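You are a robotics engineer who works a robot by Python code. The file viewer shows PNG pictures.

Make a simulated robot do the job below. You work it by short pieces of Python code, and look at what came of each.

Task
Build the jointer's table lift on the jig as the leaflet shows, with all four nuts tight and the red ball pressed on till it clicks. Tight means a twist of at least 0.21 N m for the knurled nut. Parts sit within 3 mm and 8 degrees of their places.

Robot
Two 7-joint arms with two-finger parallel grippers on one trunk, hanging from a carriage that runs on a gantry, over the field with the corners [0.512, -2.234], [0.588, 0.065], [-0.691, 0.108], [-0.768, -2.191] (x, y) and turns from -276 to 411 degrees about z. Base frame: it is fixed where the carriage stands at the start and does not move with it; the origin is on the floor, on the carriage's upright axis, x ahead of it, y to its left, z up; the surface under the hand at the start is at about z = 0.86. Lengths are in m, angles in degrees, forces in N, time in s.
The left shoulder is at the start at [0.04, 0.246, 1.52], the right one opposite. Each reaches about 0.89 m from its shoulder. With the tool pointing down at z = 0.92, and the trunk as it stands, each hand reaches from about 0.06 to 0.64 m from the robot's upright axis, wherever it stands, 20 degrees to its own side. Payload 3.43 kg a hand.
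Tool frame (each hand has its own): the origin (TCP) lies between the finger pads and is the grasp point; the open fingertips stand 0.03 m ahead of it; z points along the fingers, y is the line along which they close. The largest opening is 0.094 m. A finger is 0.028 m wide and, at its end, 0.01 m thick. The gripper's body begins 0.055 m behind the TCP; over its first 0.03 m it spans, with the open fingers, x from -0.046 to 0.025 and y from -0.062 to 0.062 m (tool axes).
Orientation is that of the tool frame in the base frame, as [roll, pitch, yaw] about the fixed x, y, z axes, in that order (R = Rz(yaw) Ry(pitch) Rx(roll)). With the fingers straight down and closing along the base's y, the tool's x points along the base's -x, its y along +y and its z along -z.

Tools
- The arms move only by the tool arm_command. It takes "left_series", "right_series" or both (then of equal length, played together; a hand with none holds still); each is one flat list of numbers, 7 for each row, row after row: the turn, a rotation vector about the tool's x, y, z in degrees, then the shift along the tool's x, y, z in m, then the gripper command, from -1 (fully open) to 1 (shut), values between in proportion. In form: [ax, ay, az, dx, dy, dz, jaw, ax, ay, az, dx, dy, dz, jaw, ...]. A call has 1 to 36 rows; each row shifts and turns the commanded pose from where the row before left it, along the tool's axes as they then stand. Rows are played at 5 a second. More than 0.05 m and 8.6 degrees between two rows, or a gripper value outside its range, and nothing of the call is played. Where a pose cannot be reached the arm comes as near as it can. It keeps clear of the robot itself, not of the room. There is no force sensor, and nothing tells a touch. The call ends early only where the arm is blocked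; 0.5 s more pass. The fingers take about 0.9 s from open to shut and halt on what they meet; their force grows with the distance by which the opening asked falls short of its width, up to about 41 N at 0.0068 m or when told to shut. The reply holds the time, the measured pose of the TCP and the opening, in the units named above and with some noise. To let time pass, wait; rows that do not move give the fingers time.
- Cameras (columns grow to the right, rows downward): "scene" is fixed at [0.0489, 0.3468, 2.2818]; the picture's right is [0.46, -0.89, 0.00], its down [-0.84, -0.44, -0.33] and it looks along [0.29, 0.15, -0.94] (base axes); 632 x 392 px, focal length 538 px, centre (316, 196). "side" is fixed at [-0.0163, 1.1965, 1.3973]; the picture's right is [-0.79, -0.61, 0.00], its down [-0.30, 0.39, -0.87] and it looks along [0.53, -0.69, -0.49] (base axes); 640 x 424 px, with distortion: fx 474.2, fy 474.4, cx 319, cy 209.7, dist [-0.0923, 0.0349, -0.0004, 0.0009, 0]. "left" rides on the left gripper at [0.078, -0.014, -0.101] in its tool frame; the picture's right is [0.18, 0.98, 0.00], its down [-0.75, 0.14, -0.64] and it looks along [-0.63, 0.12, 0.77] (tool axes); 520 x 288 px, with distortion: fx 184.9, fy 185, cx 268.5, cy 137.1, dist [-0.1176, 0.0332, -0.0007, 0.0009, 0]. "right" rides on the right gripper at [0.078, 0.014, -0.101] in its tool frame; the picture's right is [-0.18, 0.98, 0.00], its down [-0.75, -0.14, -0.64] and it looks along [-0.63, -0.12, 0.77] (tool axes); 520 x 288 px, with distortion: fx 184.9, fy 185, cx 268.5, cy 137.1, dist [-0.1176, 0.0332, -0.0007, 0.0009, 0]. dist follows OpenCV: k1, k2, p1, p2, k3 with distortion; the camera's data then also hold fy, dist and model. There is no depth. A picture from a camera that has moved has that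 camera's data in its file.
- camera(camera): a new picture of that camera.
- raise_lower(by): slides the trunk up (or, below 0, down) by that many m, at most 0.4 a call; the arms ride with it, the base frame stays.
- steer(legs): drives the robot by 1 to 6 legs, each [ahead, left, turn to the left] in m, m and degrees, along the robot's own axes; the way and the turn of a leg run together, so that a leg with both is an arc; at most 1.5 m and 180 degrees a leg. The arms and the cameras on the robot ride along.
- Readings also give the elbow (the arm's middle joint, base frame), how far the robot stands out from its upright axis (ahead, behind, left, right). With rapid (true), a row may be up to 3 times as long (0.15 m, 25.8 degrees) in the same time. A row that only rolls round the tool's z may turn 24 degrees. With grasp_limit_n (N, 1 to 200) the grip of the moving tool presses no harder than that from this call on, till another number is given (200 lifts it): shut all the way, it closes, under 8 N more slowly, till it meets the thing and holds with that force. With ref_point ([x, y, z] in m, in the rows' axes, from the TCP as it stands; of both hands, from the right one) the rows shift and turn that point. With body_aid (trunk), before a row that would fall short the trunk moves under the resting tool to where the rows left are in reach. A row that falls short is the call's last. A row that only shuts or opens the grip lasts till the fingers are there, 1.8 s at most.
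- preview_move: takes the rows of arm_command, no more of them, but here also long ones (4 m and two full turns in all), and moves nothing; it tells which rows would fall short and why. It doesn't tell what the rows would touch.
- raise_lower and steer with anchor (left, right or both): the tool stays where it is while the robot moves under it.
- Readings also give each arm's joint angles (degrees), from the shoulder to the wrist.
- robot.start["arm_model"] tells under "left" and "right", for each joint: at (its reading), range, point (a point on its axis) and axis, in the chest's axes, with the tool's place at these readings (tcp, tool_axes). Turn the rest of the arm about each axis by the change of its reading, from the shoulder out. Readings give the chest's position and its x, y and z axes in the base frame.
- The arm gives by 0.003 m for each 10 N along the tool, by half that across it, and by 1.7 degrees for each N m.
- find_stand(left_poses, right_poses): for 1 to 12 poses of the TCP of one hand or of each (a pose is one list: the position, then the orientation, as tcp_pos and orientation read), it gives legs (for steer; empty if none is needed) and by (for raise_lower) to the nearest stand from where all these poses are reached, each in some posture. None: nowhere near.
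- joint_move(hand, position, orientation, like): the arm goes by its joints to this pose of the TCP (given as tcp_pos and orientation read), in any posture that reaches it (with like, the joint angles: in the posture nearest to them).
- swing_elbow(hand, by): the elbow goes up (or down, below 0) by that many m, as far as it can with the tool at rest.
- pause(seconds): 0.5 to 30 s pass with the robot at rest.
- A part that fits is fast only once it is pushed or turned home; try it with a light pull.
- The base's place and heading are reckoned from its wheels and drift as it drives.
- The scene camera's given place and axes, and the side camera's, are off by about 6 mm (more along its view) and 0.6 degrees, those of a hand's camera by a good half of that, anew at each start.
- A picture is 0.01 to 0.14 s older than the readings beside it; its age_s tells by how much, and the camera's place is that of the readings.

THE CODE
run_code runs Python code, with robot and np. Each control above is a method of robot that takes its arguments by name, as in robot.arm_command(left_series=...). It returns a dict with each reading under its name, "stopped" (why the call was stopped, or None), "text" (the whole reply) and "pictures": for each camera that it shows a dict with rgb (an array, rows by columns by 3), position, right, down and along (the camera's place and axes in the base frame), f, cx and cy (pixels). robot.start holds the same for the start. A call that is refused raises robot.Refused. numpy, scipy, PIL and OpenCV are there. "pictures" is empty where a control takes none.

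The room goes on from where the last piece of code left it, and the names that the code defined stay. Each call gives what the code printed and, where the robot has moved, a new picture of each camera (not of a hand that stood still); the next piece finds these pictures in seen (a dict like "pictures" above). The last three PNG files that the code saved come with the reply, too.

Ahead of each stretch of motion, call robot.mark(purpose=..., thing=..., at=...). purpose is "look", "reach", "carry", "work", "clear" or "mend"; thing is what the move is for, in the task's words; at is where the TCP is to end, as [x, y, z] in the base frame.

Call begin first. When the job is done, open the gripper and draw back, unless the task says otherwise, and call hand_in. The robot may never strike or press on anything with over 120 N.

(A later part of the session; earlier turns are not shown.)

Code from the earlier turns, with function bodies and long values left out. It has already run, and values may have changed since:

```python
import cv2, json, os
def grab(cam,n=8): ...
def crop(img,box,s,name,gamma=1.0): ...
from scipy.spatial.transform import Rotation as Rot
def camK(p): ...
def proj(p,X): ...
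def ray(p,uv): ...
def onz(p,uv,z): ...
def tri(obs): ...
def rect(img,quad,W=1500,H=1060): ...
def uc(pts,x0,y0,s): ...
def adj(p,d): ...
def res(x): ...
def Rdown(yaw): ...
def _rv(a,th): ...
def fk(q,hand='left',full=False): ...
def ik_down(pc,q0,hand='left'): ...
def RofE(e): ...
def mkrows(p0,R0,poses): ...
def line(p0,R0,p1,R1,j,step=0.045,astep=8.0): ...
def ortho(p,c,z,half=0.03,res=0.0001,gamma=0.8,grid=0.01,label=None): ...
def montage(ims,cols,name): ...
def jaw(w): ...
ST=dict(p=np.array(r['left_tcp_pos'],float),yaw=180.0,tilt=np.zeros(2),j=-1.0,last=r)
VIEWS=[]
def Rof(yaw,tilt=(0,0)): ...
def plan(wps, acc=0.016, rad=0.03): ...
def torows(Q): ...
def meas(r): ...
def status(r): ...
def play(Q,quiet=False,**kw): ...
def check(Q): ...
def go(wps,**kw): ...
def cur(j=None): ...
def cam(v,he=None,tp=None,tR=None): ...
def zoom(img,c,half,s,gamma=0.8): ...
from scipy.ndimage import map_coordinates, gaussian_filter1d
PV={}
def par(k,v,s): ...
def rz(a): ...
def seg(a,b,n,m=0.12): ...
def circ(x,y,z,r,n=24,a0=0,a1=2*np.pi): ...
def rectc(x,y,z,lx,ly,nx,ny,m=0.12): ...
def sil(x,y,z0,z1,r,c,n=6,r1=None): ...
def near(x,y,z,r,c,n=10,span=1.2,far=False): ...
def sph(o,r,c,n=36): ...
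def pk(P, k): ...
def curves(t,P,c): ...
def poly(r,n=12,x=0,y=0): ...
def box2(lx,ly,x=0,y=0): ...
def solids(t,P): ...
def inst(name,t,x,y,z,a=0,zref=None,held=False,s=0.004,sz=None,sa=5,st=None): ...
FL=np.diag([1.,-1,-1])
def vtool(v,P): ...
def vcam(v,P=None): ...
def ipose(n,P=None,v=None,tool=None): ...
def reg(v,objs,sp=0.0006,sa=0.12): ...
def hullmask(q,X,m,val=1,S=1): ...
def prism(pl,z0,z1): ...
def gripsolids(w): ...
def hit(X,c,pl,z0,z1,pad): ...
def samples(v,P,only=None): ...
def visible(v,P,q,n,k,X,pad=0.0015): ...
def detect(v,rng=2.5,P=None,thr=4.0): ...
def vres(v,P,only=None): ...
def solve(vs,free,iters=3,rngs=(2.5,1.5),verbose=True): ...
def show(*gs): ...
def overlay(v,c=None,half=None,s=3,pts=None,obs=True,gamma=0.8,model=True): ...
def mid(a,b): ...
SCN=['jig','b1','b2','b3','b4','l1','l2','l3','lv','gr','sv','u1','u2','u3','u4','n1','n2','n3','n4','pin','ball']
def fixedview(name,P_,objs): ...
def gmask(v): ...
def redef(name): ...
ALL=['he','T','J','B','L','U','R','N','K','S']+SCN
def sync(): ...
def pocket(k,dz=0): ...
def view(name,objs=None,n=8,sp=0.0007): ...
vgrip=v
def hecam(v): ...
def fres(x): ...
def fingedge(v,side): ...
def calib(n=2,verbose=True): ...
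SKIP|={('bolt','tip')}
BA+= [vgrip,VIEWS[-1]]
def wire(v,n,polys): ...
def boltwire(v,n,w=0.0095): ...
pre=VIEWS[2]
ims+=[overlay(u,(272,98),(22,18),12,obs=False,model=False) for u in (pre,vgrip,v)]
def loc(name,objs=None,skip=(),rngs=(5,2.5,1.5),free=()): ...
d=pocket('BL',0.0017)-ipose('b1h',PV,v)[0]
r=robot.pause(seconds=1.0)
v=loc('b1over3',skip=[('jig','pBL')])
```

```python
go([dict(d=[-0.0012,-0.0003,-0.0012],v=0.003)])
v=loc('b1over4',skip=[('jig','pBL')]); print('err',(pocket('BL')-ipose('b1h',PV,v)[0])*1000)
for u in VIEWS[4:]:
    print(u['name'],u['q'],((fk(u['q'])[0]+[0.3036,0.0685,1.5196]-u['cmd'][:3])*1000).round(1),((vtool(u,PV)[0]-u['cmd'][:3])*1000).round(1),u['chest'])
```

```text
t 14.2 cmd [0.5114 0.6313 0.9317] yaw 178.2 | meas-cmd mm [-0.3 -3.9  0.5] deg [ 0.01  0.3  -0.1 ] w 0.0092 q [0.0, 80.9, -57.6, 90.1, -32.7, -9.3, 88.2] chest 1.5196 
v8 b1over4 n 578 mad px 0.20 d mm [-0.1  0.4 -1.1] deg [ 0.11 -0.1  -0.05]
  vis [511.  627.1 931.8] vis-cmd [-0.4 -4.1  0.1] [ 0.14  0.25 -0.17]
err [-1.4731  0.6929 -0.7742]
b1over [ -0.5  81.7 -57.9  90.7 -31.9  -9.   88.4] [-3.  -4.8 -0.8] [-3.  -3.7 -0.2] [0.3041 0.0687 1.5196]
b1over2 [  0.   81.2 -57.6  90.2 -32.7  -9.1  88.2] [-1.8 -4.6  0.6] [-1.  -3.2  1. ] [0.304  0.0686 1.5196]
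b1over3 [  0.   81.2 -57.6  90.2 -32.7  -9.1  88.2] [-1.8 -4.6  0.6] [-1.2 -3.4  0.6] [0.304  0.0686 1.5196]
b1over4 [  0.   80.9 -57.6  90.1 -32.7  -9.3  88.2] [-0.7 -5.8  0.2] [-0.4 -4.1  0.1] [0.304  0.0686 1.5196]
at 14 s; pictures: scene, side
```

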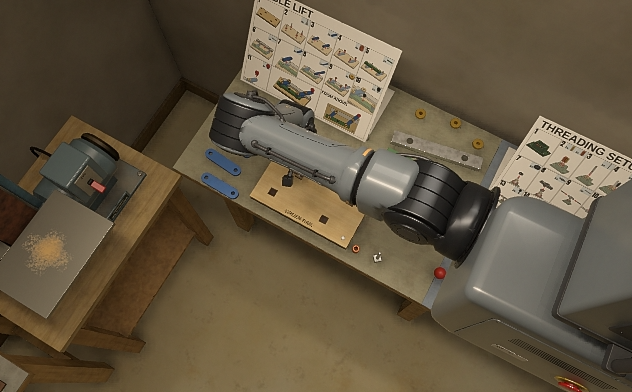

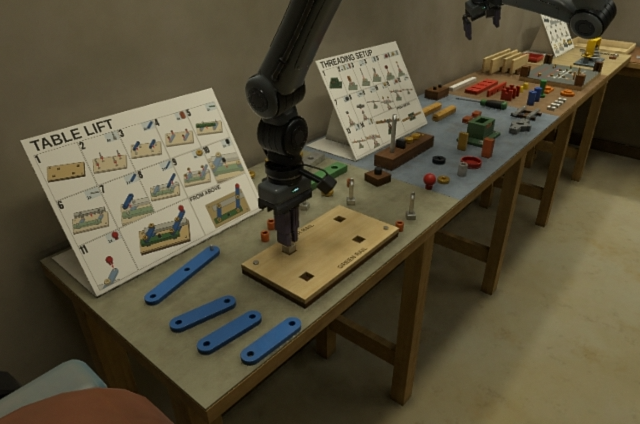

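```python
go([dict(d=[-0.0013,0.0007,-0.0006],v=0.002,r=0),dict(d=[0,0,-0.0028],v=0.002)])
v=loc('b1in1',skip=[('jig','pBL')]); print('err',(pocket('BL')-ipose('b1h',PV,v)[0])*1000)
overlay(v,(272,98),(30,22),14,pts=boltwire(v,'b1h'),obs=False).save('a.png')
```

```text
t 15.3 cmd [0.5101 0.632  0.9283] yaw 178.2 | meas-cmd mm [ 1.  -3.3 -1.3] deg [ 0.01  0.3  -0.1 ] w 0.0092 q [0.0, 80.3, -57.7, 89.1, -32.5, -9.1, 87.6] chest 1.5195 
v9 b1in1 n 548 mad px 0.21 d mm [-0.1 -0.4 -0.6] deg [ 0.03 -0.04 -0.02]
  vis [510.1 627.8 927.3] vis-cmd [ 0.  -4.1 -1. ] [ 0.09  0.29 -0.15]
err [-0.5385  0.0397  3.7246]
at 15 s; pictures: scene, left, side, a.png
```

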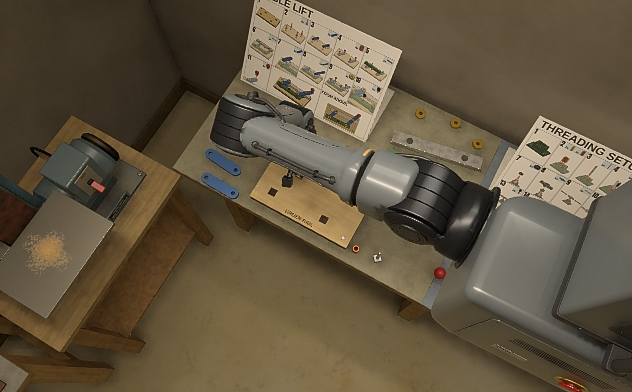

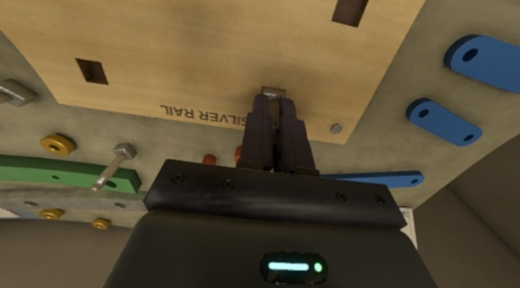

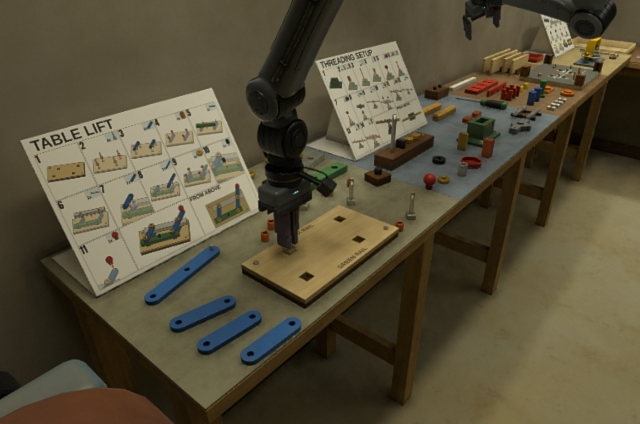

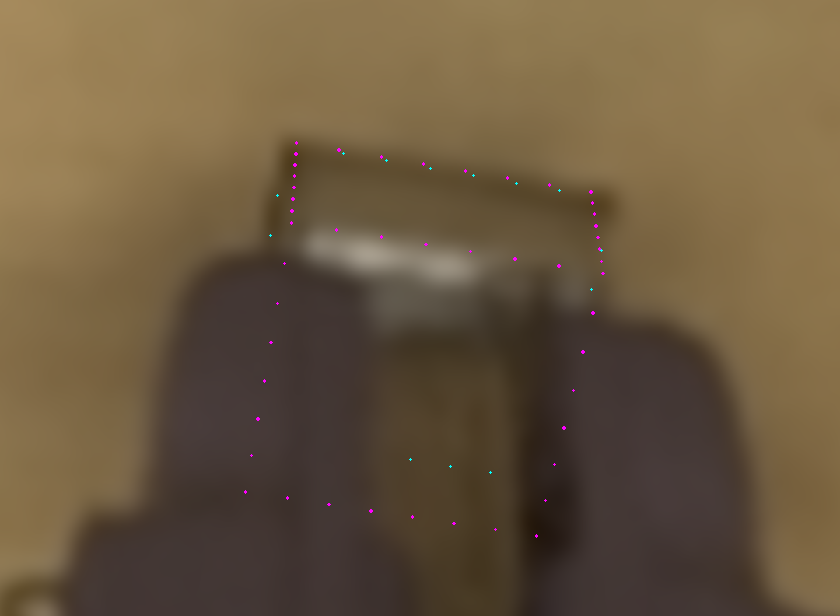

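```python
OFF=np.array([-0.0005,-0.003,0.0])
def W(p,**kw): return dict(p=np.array(p,float)-OFF,**kw)
def mark(purpose,thing,at): robot.mark(purpose=purpose,thing=thing,at=[round(float(x),4) for x in at])
def hold(j,n=1,**kw): return play([cur(j)]*n,**kw)
go([dict(d=[-0.0003,0,-0.0068],v=0.004)])
v=loc('b1in2',skip=[('jig','pBL')]); print('err',(pocket('BL')-ipose('b1h',PV,v)[0])*1000)
ims=[overlay(v,(272,98),(30,22),12,pts=boltwire(v,'b1h'),obs=False)]
mark('clear','bolt 1',[*pocket('BL')[:2],0.975])
hold(jaw(0.028),quiet=True)
v=loc('b1rel',skip=[('jig','pBL')]); ims.append(overlay(v,(272,98),(30,22),12,obs=False)); montage(ims,2,'a.png')
vrel1=v
show('b2')
```

```text
t 16.0 cmd [0.5098 0.632  0.9215] yaw 178.2 | meas-cmd mm [ 0.1 -4.3  1.3] deg [-0.09  0.2  -0.1 ] w 0.0092 q [0.0, 79.4, -57.7, 88.0, -32.3, -8.9, 87.1] chest 1.5196 
v10 b1in2 n 533 mad px 0.21 d mm [ 0.5 -0.1 -0.6] deg [ 0.04 -0.02 -0.01]
  vis [509.8 628.2 922.1] vis-cmd [ 0.  -3.7  0.6] [ 0.01  0.24 -0.15]
err [-0.2778 -0.3078  8.8785]
v11 b1rel n 521 mad px 0.20 d mm [ 0.1  0.3 -0.1] deg [ 0.03 -0.06 -0.04]
  vis [509.  629.6 922.1] vis-cmd [-0.7 -2.3  0.6] [ 0.01  0.25 -0.13]
b2 x=618.85(0.77) y=448.61(0.47) a=16.25(1.15)
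at 17 s; pictures: scene, left, side, a.png
```

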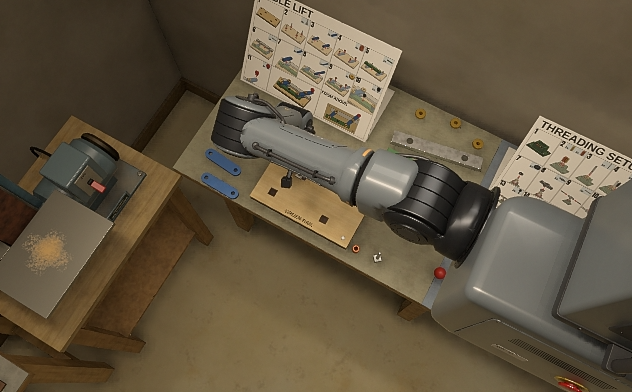

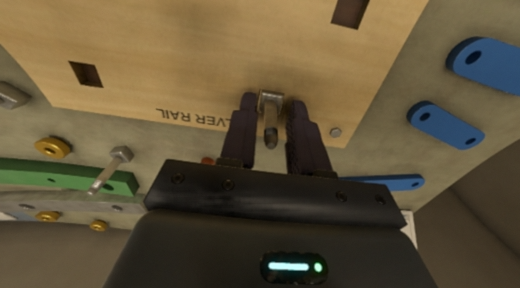

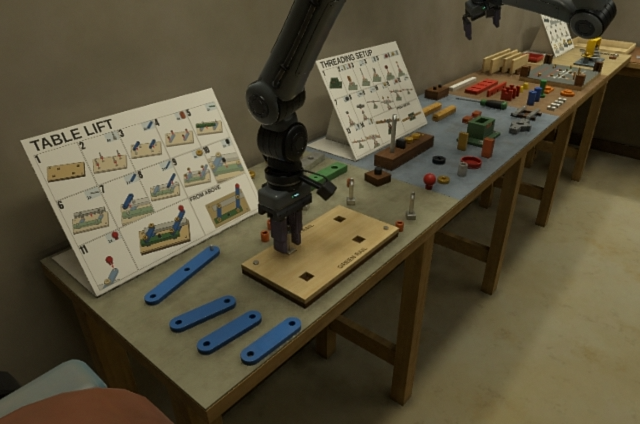

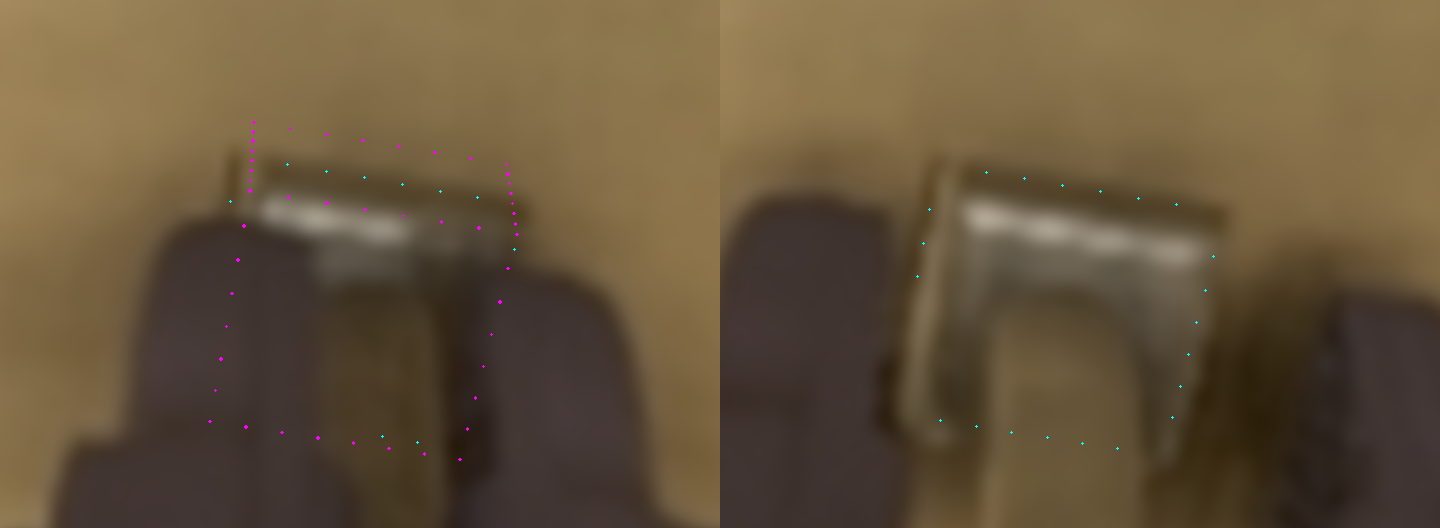

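```python
pb=pocket('BL'); inst('BL','bolt',pb[0],pb[1],-0.009,-1.86,zref=['T.z','jig.z'],s=0.0006,sz=0.002,sa=2); SCN.append('BL'); ALL.append('BL')
vrel1['objs'].append('BL'); BA.append(vrel1)
def xy(n): return np.array([PV[n+'.x'],PV[n+'.y']])
def ang(n): return np.degrees(PV[n+'.a'])
def reach_bolt(n,yaw,zs=0.982):
    t=xy(n); mark('reach','bolt '+n[1],[*t,0.912])
    go([dict(z=zs,v=0.035,r=0.012),W([*t,zs],yaw=yaw,r=0.03),W([*t,0.912],v=0.03)])
    v=loc(n+'pre',free=[]); BA.append(v); solve([v],[v['id'],n],iters=2,rngs=(2,1.5),verbose=False); show(n)
    tp,tR=vtool(v,PV); print('in tool',tR.T@(ipose(n)[0]-tp)*1000)
    return v
v=reach_bolt('b2',196.3)
overlay(v).save('a.png')
```

```text
t 19.7 cmd [0.6193 0.4516 0.912 ] yaw 196.3 | meas-cmd mm [ 1.4 -4.9 -0.9] deg [-0.14 -0.25 -0.  ] w 0.0282 q [14.8, 57.5, -54.4, 90.7, -53.1, -31.7, 116.0] chest 1.5199 
v12 b2pre n 498 mad px 0.30 d mm [-0.3  0.5 -0.9] deg [ 0.03  0.05 -0.07]
  vis [620.2 446.6 911. ] vis-cmd [ 0.9 -5.  -1. ] [-0.06 -0.11 -0.06]
b2 x=618.95(0.20) y=449.34(0.22) a=15.74(1.67)
in tool [ 0.571   2.9488 51.9282]
at 20 s; pictures: scene, left, side, a.png
```

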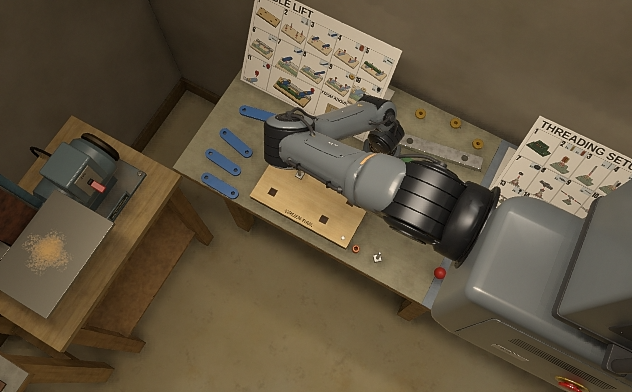

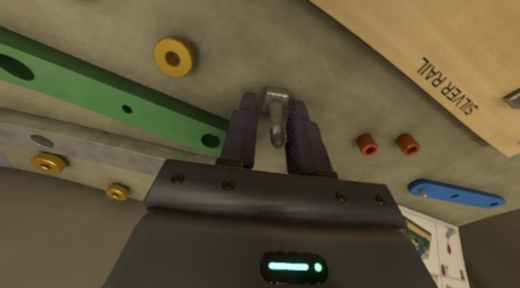

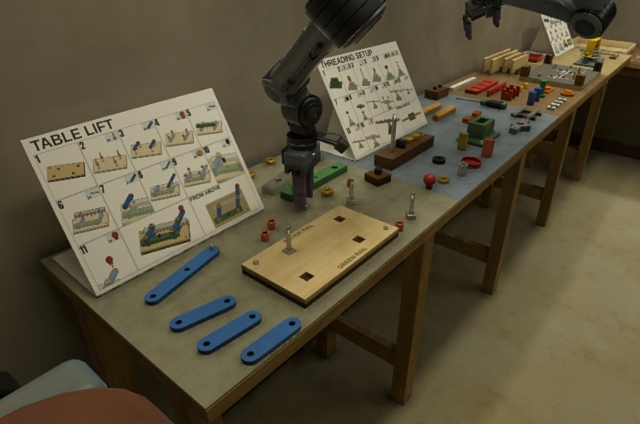

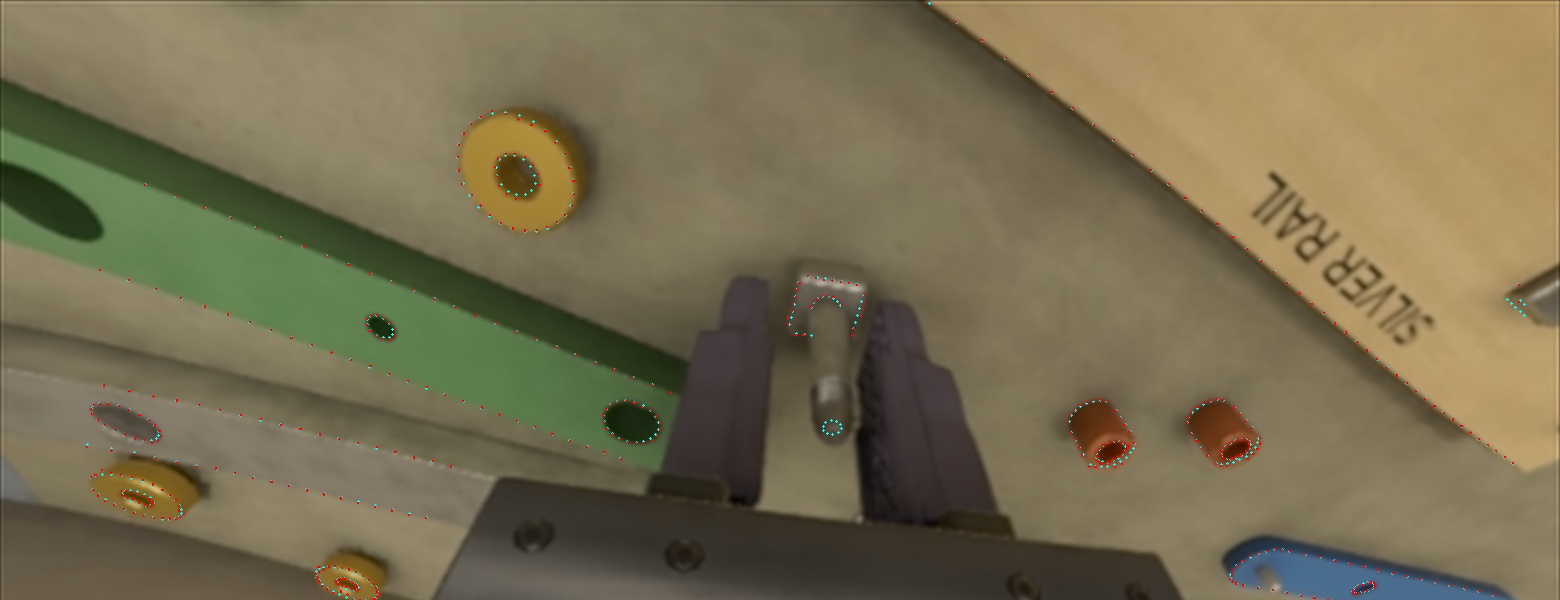

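```python
def ridge(v,zt,y0=0.0):
    # bright bevel of the head's front top edge, in tool coords (x at y0, angle); zt = tool z of the head's bottom
    q=hecam(v); z=zt-PV['B.h']; xs=np.arange(0.003,0.015,0.0001); out=[]
    for y in y0+np.linspace(-0.007,0.007,15):
        uv=proj(q,np.c_[xs,np.full(len(xs),y),np.full(len(xs),z)]).astype(np.float32)
        pr=cv2.remap(np.asarray(v['rgb'],np.float32),uv[None,:,0],uv[None,:,1],cv2.INTER_LANCZOS4)[0][:,2]
        pr=gaussian_filter1d(pr,2); g=np.gradient(pr); j=np.argmin(g); out.append((y,xs[j],-g[j]))
    o=np.array(out); w=o[:,2]/o[:,2].max(); w=np.where(w>0.4,w,0); c=np.polyfit(o[:,0]-y0,o[:,1],1,w=w)
    return c[1],np.degrees(np.arctan(c[0])),int((w>0).sum())
for u,n in ((VIEWS[2],'b1'),(v,'b2')):
    tp,tR=vtool(u,PV); b=tR.T@(ipose(n)[0]-tp); print(n,'pre',b*1000,ridge(u,b[2],b[1]))
print('b1 grip',ridge(vgrip,0.0512),ridge(VIEWS[4],0.0512))
def grip(d=(0,0,0),w0=None,f=20,n=1):
    a=cur(); a[:3]+=d
    if w0: a[6]=jaw(w0)
    b=a.copy(); b[6]=1
    return play([a]+[b]*n,grasp_limit_n=f)
grip([-0.0005,0.0016,0],0.016)
SCN.remove('b2')
v=loc('b2grip'); tp,tR=vtool(v,PV); b=tR.T@(ipose('b2')[0]-tp); print(b*1000,ridge(v,b[2]))
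inst('b2h','bolt',ridge(v,b[2])[0]-0.0095,0,-b[2],0,held=True)
overlay(v,(272,98),(30,22),12,pts=boltwire(v,'b2h'),obs=False).save('a.png')
```

```text
b1 pre [-0.4496 -1.1945 51.2525] (np.float64(0.008685132898771873), np.float64(-0.4339998019971185), 15)
b2 pre [ 0.571   2.9488 51.9282] (np.float64(0.009916083191060382), np.float64(0.5232689727785693), 15)
b1 grip (np.float64(0.009546466607704444), np.float64(0.02909787727047007), 15) (np.float64(0.009522271137808281), np.float64(1.4352421837536073), 9)
t 21.1 cmd [0.6188 0.4532 0.912 ] yaw 196.3 | meas-cmd mm [ 0.4 -5.1 -1.2] deg [-0.14 -0.25 -0.  ] w 0.0093 q [14.7, 57.7, -54.4, 90.7, -53.0, -31.6, 116.0] chest 1.5198 
v13 b2grip n 482 mad px 0.26 d mm [ 0.3 -0.1 -0.3] deg [ 0.01  0.04 -0.05]
  vis [619.6 447.5 911.1] vis-cmd [ 0.8 -5.7 -0.9] [-0.09 -0.14 -0.09]
[ 0.2261  2.0268 51.9969] (np.float64(0.009527798836108202), np.float64(1.4932043249992402), 13)
at 21 s; pictures: scene, left, side, a.png
```

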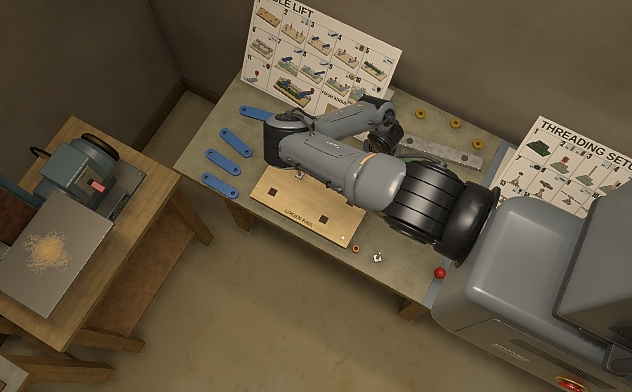

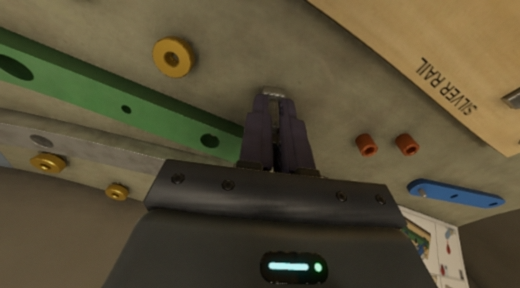

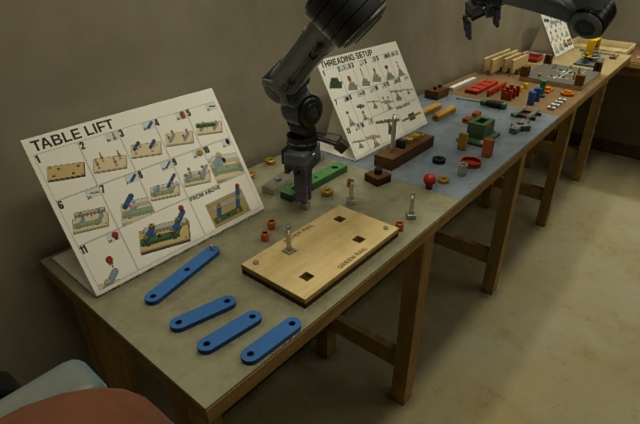

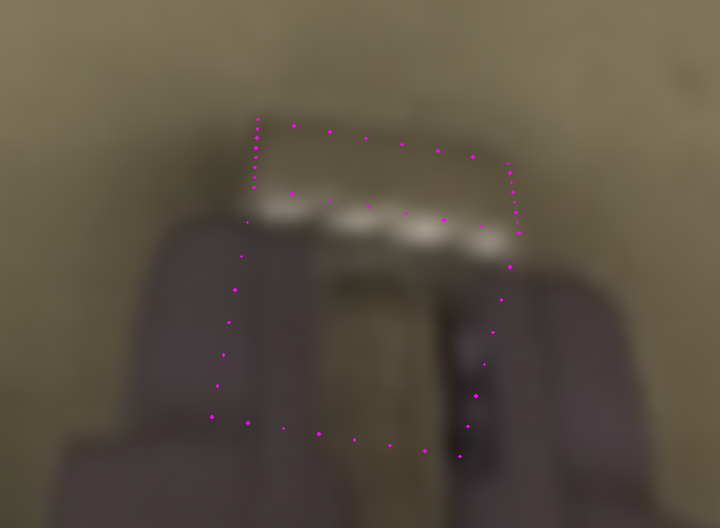

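```python
PV['b2h.x']=0.0003; PV['b2h.a']=np.radians(0.7)
def tcp_for(n,X,yaw):
    M=Rof(yaw)@FL; return np.array(X)-M@np.array([PV[n+'.x'],PV[n+'.y'],PV[n+'.z']])
def carry_bolt(n,k,zs=0.955,via=[]):
    yaw=180+ang('jig')-ang(n); t=tcp_for(n,pocket(k,0.0035),yaw); mark('carry','bolt %s to its pocket'%n[1],t-[0,0,0.0125])
    go([dict(z=zs,v=0.025,r=0.015)]+via+[W([*t[:2],zs],yaw=yaw,v=0.035,r=0.015),W(t,v=0.008)])
    v=loc(n+'over',skip=[('jig','p'+k)]); e=pocket(k)-ipose(n,PV,v)[0]; print('err',e*1000,ridge(v,-PV[n+'.z'])); return v,e
v,e=carry_bolt('b2h','BR')
overlay(v,(272,98),(30,22),12,pts=boltwire(v,'b2h'),obs=False).save('a.png')
```

```text
t 23.3 cmd [0.5047 0.4708 0.9353] yaw 177.4 | meas-cmd mm [ 1.6 -3.6 -0.9] deg [0.1  0.1  0.16] w 0.0093 q [1.2, 73.1, -58.0, 108.4, -38.3, -32.0, 99.8] chest 1.5198 
v14 b2hover n 394 mad px 0.21 d mm [0.5 0.1 0.1] deg [-0.01 -0.07 -0.07]
  vis [505.9 467.  935.4] vis-cmd [ 1.2 -3.8  0. ] [0.11 0.06 0.08]
err [-1.6136  0.6688 -3.5252] (np.float64(0.009716561398562798), np.float64(3.3712803276377605), 8)
at 23 s; pictures: scene, left, side, a.png
```

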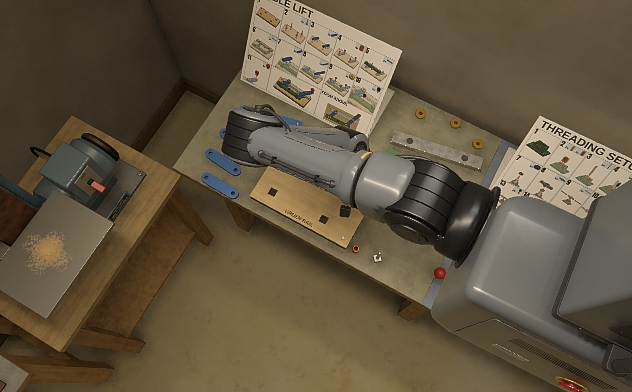

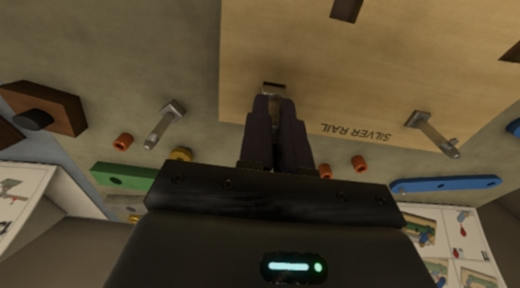

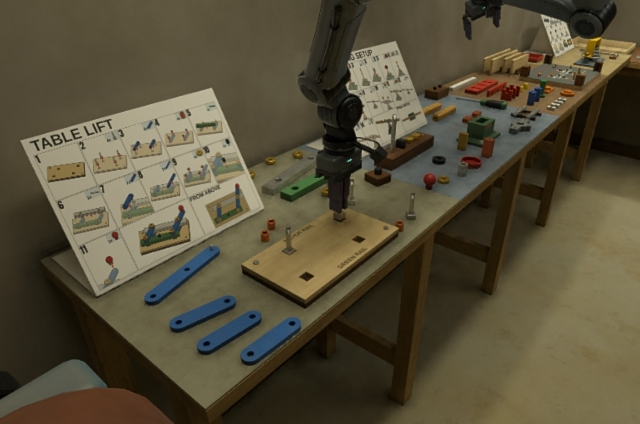

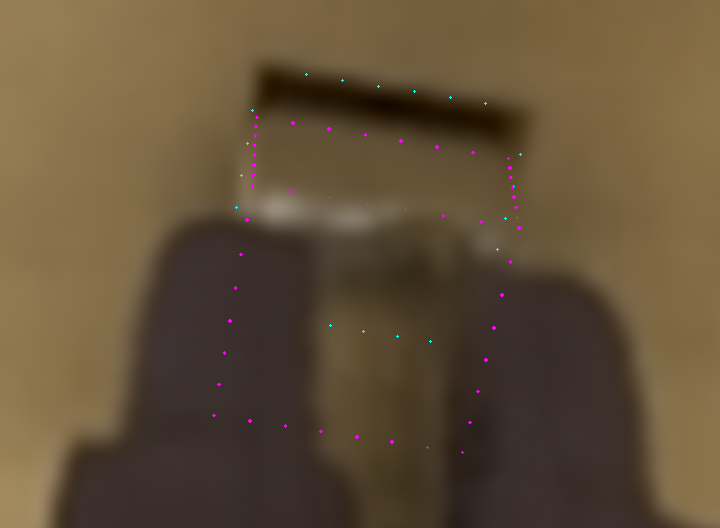

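```python
def dip(n,k,e,depth=0.003):
    go([dict(d=[e[0],e[1],e[2]+0.001],v=0.002,r=0),dict(d=[0,0,-0.001-depth],v=0.002)])
    v=loc(n+'in',skip=[('jig','p'+k)]); e=pocket(k)-ipose(n,PV,v)[0]; print('err',e*1000,ridge(v,-PV[n+'.z'])); return v,e
v,e=dip('b2h','BR',e)
overlay(v,(272,98),(30,22),12,pts=boltwire(v,'b2h'),obs=False).save('a.png')
```

```text
t 24.4 cmd [0.5031 0.4715 0.9288] yaw 177.4 | meas-cmd mm [ 1.1 -2.5 -0.7] deg [-0.    0.    0.16] w 0.0093 q [0.8, 72.5, -58.3, 107.2, -37.1, -31.8, 98.6] chest 1.5198 
v15 b2hin n 366 mad px 0.23 d mm [ 0.6 -0.6 -0. ] deg [ 0.05 -0.08 -0.04]
  vis [504.  468.1 928.4] vis-cmd [ 1.  -3.4 -0.4] [ 0.11 -0.    0.06]
err [ 0.1446 -0.4072  3.4231] (np.float64(0.009753954329038169), np.float64(3.2870087761063007), 8)
at 24 s; pictures: scene, left, side, a.png
```

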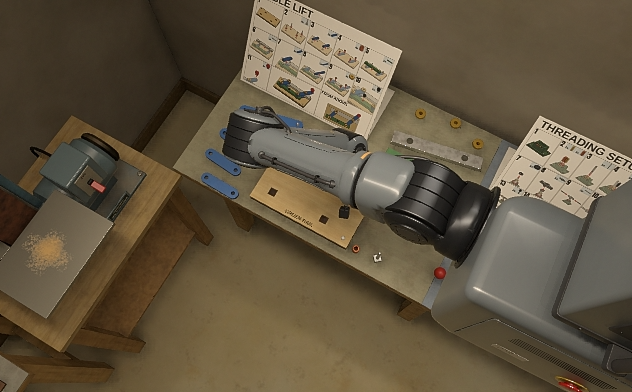

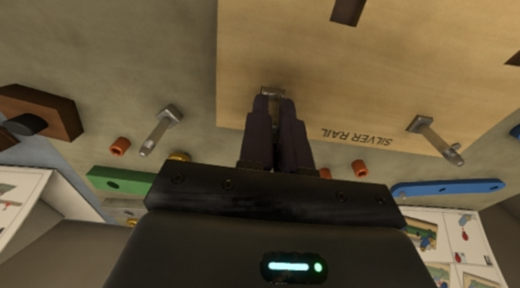

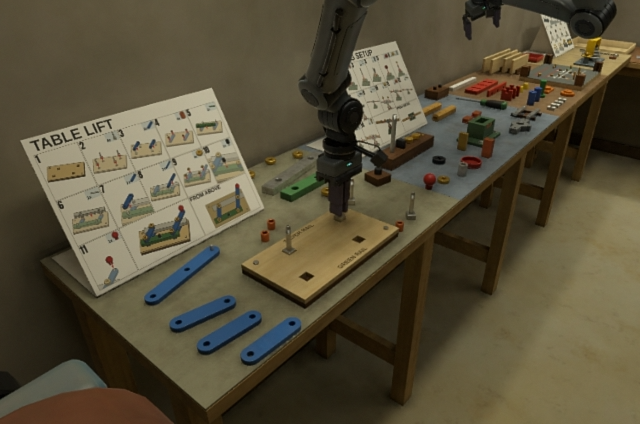

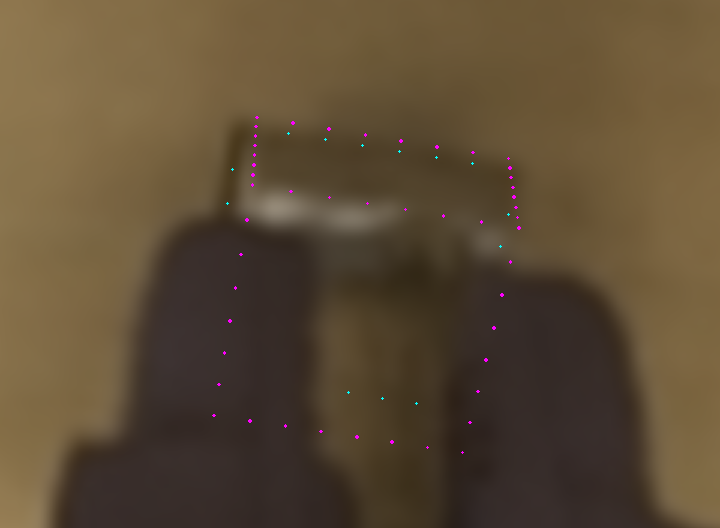

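```python
def seat_bolt(n,k,e,depth=0.0098):
    go([dict(d=[e[0]*0.5,e[1]*0.5,e[2]-depth],v=0.004)])
    v=loc(n+'seat',skip=[('jig','p'+k)]); e=pocket(k)-ipose(n,PV,v)[0]; print('err',e*1000,ridge(v,-PV[n+'.z']))
    assert e[2]>0.007
    mark('clear','bolt '+n[1],[*pocket(k)[:2],0.982]); hold(jaw(0.028),quiet=True)
    pb=pocket(k); inst(k,'bolt',pb[0],pb[1],-0.009,-1.86,zref=['T.z','jig.z'],s=0.0006,sz=0.002,sa=2); SCN.append(k); ALL.append(k)
    SKIP.add(('jig','p'+k)); v=loc(n+'rel'); BA.append(v); return v
OFF=np.array([0.0003,-0.0037,-0.0003])
vr=seat_bolt('b2h','BR',e,0.0105)
v=reach_bolt('b3',129.0)
montage([overlay(vr,(272,98),(30,22),12,obs=False),overlay(v,(272,98),(30,22),12,obs=False)],2,'a.png')
```

```text
t 25.1 cmd [0.5032 0.4713 0.9217] yaw 177.4 | meas-cmd mm [ 0.6 -2.6  1.3] deg [-0.    0.    0.16] w 0.0093 q [2.8, 72.2, -60.9, 106.4, -36.2, -31.5, 98.5] chest 1.5195 
v16 b2hseat n 334 mad px 0.23 d mm [ 0.4 -0.5 -0.6] deg [ 0.03  0.01 -0.06]
  vis [504.1 468.1 923. ] vis-cmd [ 1.  -3.1  1.3] [0.12 0.02 0.09]
err [ 0.067  -0.4519  8.8191] (np.float64(0.009941390850475119), np.float64(5.003070996863864), 8)
v17 b2hrel n 355 mad px 0.26 d mm [ 0.5  0.2 -0.6] deg [-0.03 -0.1  -0.07]
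  vis [504.  468.  920.8] vis-cmd [ 0.9 -3.2 -1. ] [ 0.06 -0.    0.07]
t 29.0 cmd [0.5479 0.3661 0.9123] yaw 129.0 | meas-cmd mm [ 0.7 -2.7 -0.2] deg [-0.06  0.08  0.1 ] w 0.0284 q [12.5, 56.6, -63.5, 104.1, -49.2, -42.4, 60.0] chest 1.5193 
v18 b3pre n 144 mad px 0.32 d mm [ 1.7  0.7 -0.6] deg [-0.03 -0.01  0.06]
  vis [548.7 363.5 911.7] vis-cmd [ 0.8 -2.6 -0.6] [-0.01  0.12  0.15]
b3 x=547.57(0.21) y=361.91(0.24) a=38.79(1.62)
in tool [-0.5735 -1.7512 52.6454]
at 29 s; pictures: scene, left, side, a.png
```

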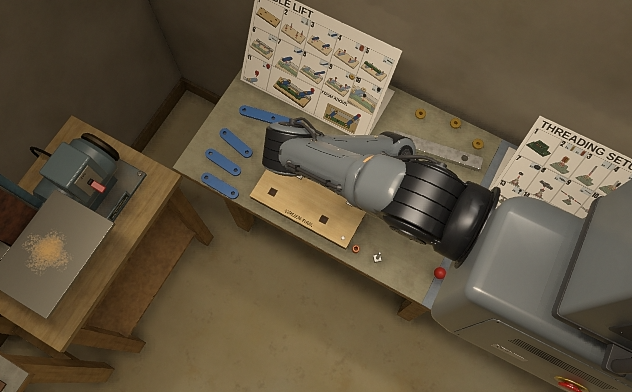

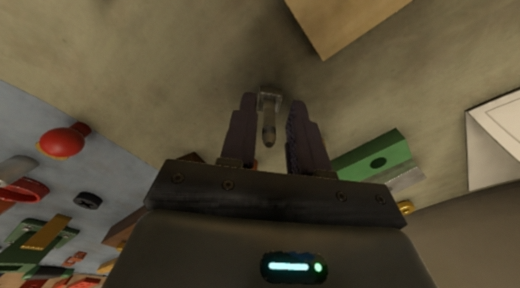

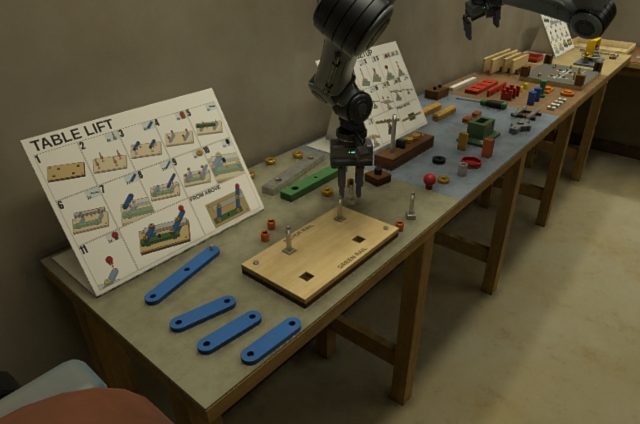

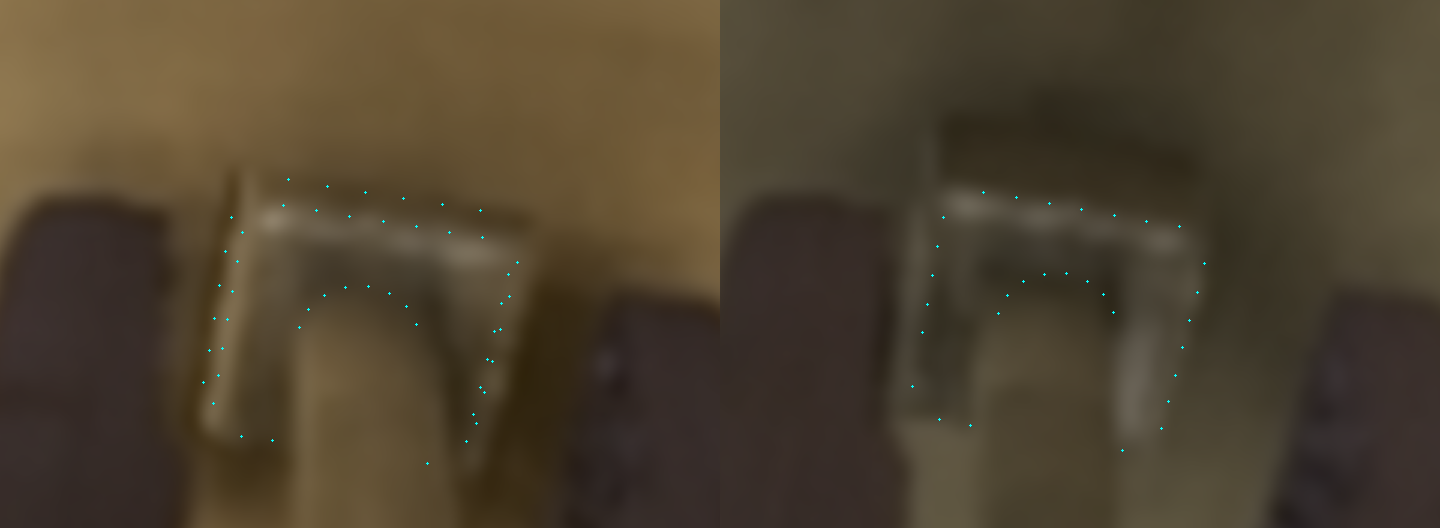

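```python
def take_bolt(n,v,g=0.85):
    tp,tR=vtool(v,PV); d=(ipose(n)[0]-tp)*g; d[2]=0
    b=tR.T@(ipose(n)[0]-tp); print('pre ridge',ridge(v,b[2],b[1])); a0=(ang(n)-ST['yaw']+45)%90-45
    grip(d,0.016); SCN.remove(n)
    v=loc(n+'grip'); tp,tR=vtool(v,PV); b=tR.T@(ipose(n)[0]-tp); rg=ridge(v,b[2]); print(b*1000,rg,a0)
    inst(n+'h','bolt',0.7*(rg[0]-0.00925)+0.3*b[0],0,-b[2],0.5*(rg[1]+a0),held=True); return v
vg=take_bolt('b3',v)
assert 0.008<vg['w']<0.011
v,e=carry_bolt('b3h','FL',via=[W([0.435,0.42,0.955],yaw=150,r=0.05)])
montage([overlay(u,(272,98),(30,22),12,pts=boltwire(u,'b3h'),obs=False,gamma=0.6) for u in (vg,v)],2,'a.png')
```

```text
pre ridge (np.float64(0.008952169075376366), np.float64(-0.48486963460078963), 15)
t 30.3 cmd [0.547  0.3648 0.9123] yaw 129.0 | meas-cmd mm [-0.4 -2.7  0.9] deg [-0.14  0.01  0.2 ] w 0.0094 q [12.4, 56.5, -63.5, 104.2, -49.2, -42.6, 60.0] chest 1.5193 
v19 b3grip n 133 mad px 0.28 d mm [ 0.9  1.2 -1.3] deg [ 0.05  0.01 -0.02]
  vis [547.9 362.4 911.7] vis-cmd [ 0.9 -2.3 -0.6] [-0.01  0.06  0.17]
[-0.2163 -0.5412 52.6182] (np.float64(0.00929999999999999), np.float64(-5.3289759657368734e-15), 4) -0.20887755022054932
t 34.0 cmd [0.4301 0.674  0.9362] yaw 178.2 | meas-cmd mm [ 0.4 -5.1  0.1] deg [-0.    0.   -0.34] w 0.0093 q [-7.3, 88.1, -66.4, 90.7, -16.3, -2.6, 87.9] chest 1.519 
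v20 b3hover n 678 mad px 0.27 d mm [-0.9  0.2 -0.2] deg [-0.04 -0.05  0.01]
  vis [429.7 669.2 937.1] vis-cmd [-0.4 -4.9  0.8] [-0.02 -0.02 -0.38]
err [ 0.6517  1.1855 -4.6124] (np.float64(0.013761810474093148), np.float64(5.254935240596294), 15)
at 34 s; pictures: scene, left, side, a.png
```

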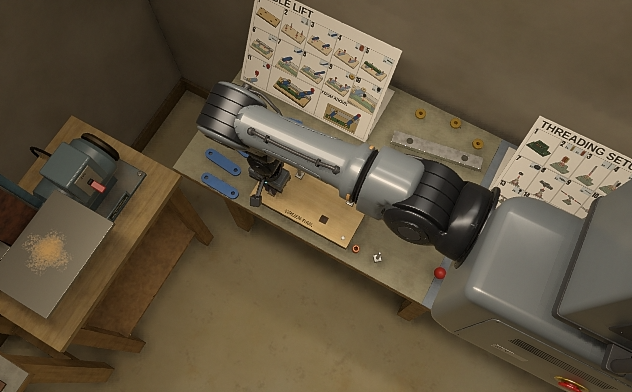

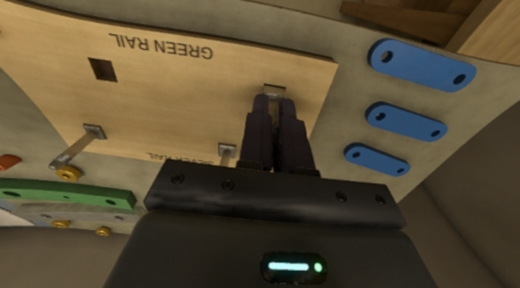

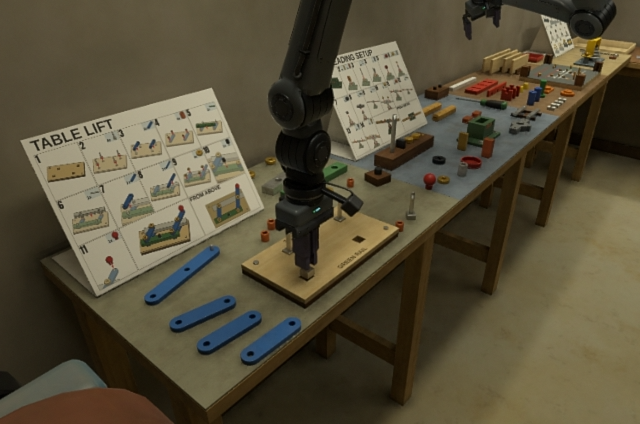

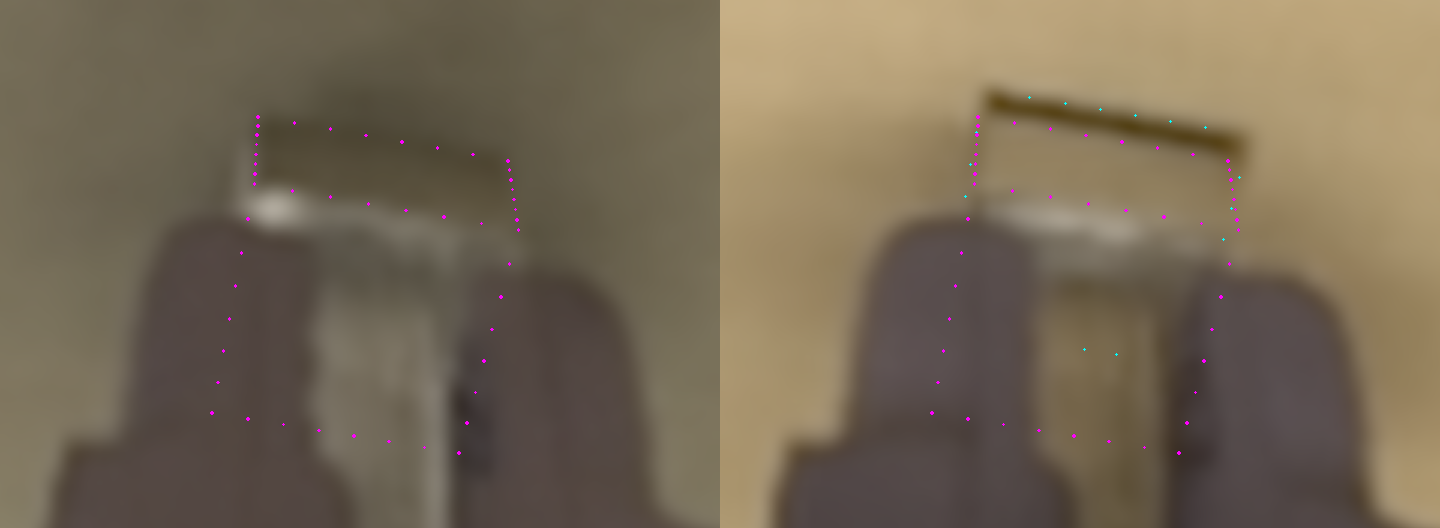

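```python
v,e=dip('b3h','FL',e+[-0.0001,0,0])
ims=[overlay(v,(272,98),(30,22),8,pts=boltwire(v,'b3h'),obs=False,gamma=0.6)]
if e[2]>0.0022:
    vr=seat_bolt('b3h','FL',e,0.0098); ims.append(overlay(vr,(272,98),(30,22),8,obs=False,gamma=0.6))
    show('b4')
    v=reach_bolt('b4',131.5); ims.append(overlay(v,(272,98),(30,22),8,obs=False,gamma=0.6))
montage(ims,3,'a.png')
```

```text
t 35.0 cmd [0.4306 0.6752 0.9286] yaw 178.2 | meas-cmd mm [-0.5 -4.1 -0.3] deg [-0.09  0.3  -0.24] w 0.0093 q [-7.0, 86.5, -66.2, 88.7, -17.0, -2.1, 87.2] chest 1.519 
v21 b3hin n 652 mad px 0.26 d mm [ 0.2  0.2 -0.1] deg [ 0.01 -0.13 -0.1 ]
  vis [430.6 671.  928.7] vis-cmd [-0.  -4.2  0.1] [-0.05  0.1  -0.34]
err [-0.1499 -0.635   3.705 ] (np.float64(0.009059474516880313), np.float64(1.9128489149969297), 9)
t 35.6 cmd [0.4306 0.6749 0.9225] yaw 178.2 | meas-cmd mm [ 0.  -3.3  2.7] deg [ 0.01  0.3  -0.24] w 0.0093 q [-6.8, 85.7, -66.1, 87.9, -17.2, -2.2, 86.9] chest 1.5191 
v22 b3hseat n 639 mad px 0.27 d mm [ 0.  -0.1 -0.4] deg [-0.05 -0.09 -0.12]
  vis [430.7 671.  925.1] vis-cmd [ 0.2 -3.9  2.6] [-0.08  0.16 -0.33]
err [-0.1772 -0.6026  7.3042] (np.float64(0.009019157562196442), np.float64(2.1889501512316136), 9)
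v23 b3hrel n 632 mad px 0.26 d mm [ 0.4  0.2 -0.8] deg [-0.02 -0.13 -0.08]
  vis [431.6 671.1 923. ] vis-cmd [ 1.  -3.8  0.4] [-0.01  0.18 -0.36]
b4 x=399.27(0.85) y=336.66(0.54) a=41.64(2.40)
t 40.5 cmd [0.399  0.3404 0.9123] yaw 131.5 | meas-cmd mm [ 0.6 -5.3  2.6] deg [-0.06  0.22  0.1 ] w 0.0283 q [-4.6, 62.4, -71.7, 116.4, -19.8, -52.8, 49.1] chest 1.5217 
v24 b4pre n 197 mad px 0.31 d mm [ 0.9  1.4 -0.4] deg [-0.04  0.02 -0.01]
  vis [399.5 336.8 914.3] vis-cmd [ 0.6 -3.5  2. ] [-0.1   0.24  0.07]
b4 x=398.83(0.28) y=336.49(0.30) a=38.84(1.75)
in tool [ 0.0223 -0.4204 55.2686]
at 40 s; pictures: scene, left, side, a.png
```

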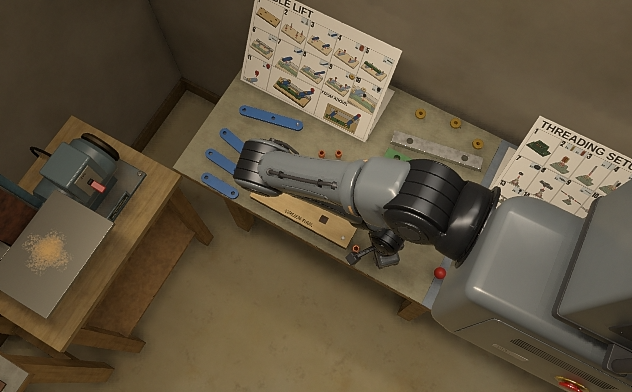

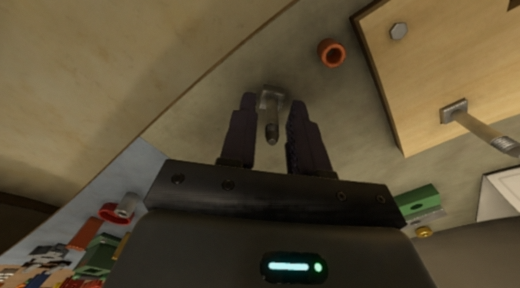

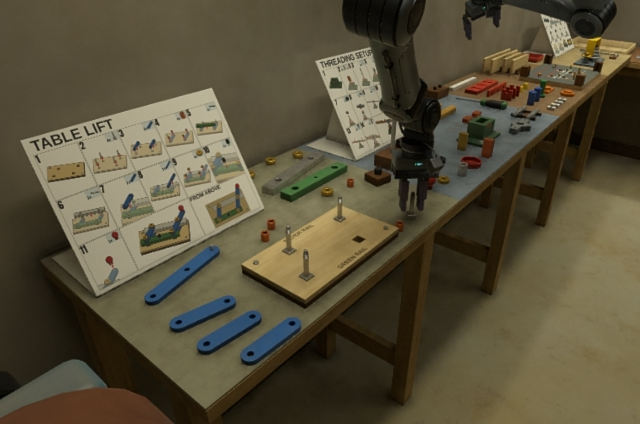

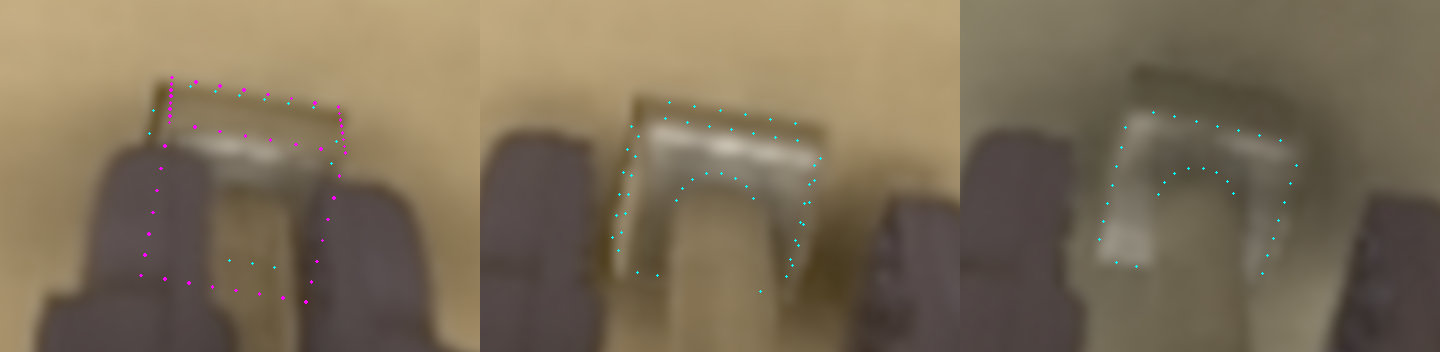

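```python
vg=take_bolt('b4',v); show('b4h')
assert 0.008<vg['w']<0.011
OFF=np.array([0.0004,-0.0039,0.0003])
v,e=carry_bolt('b4h','FR',zs=0.958)
montage([overlay(u,(272,98),(30,22),12,pts=boltwire(u,'b4h'),obs=False,gamma=0.6) for u in (vg,v)],2,'a.png')
```

```text
pre ridge (np.float64(0.009344634719283838), np.float64(-3.399854216716809), 12)
t 41.8 cmd [0.3985 0.3401 0.9123] yaw 131.5 | meas-cmd mm [ 0.4 -5.   0.7] deg [-0.  0.  0.] w 0.0093 q [-4.7, 62.3, -71.8, 116.3, -19.1, -52.9, 48.6] chest 1.5217 
v25 b4grip n 173 mad px 0.26 d mm [0.9 1.1 0. ] deg [-0.02 -0.01 -0.06]
  vis [399.4 337.  913.4] vis-cmd [ 0.9 -3.1  1.1] [-0.03  0.05 -0.01]
[-0.0393 -0.6776 54.3456] (np.float64(0.009104655154082182), np.float64(-1.180319247938846), 9) -2.6613783232969865
b4h x=-0.11(0.00) y=0.00(0.00) z=-54.35(0.00) a=-1.92(0.00)
t 44.9 cmd [0.4247 0.5143 0.9374] yaw 180.1 | meas-cmd mm [-0.3 -3.1 -0.1] deg [ 0.1  -0.   -0.36] w 0.0094 q [-10.0, 82.6, -62.9, 111.0, -19.2, -27.3, 95.4] chest 1.5217 
v26 b4hover n 535 mad px 0.26 d mm [-0.2 -1.  -1.1] deg [-0.06 -0.07  0.02]
  vis [424.9 509.3 936.5] vis-cmd [ 0.2 -5.  -0.8] [ 0.04 -0.08 -0.26]
err [ 0.1582  1.0568 -2.3581] (np.float64(0.014063289960508625), np.float64(8.56671559716073), 15)
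at 45 s; pictures: scene, left, side, a.png
```

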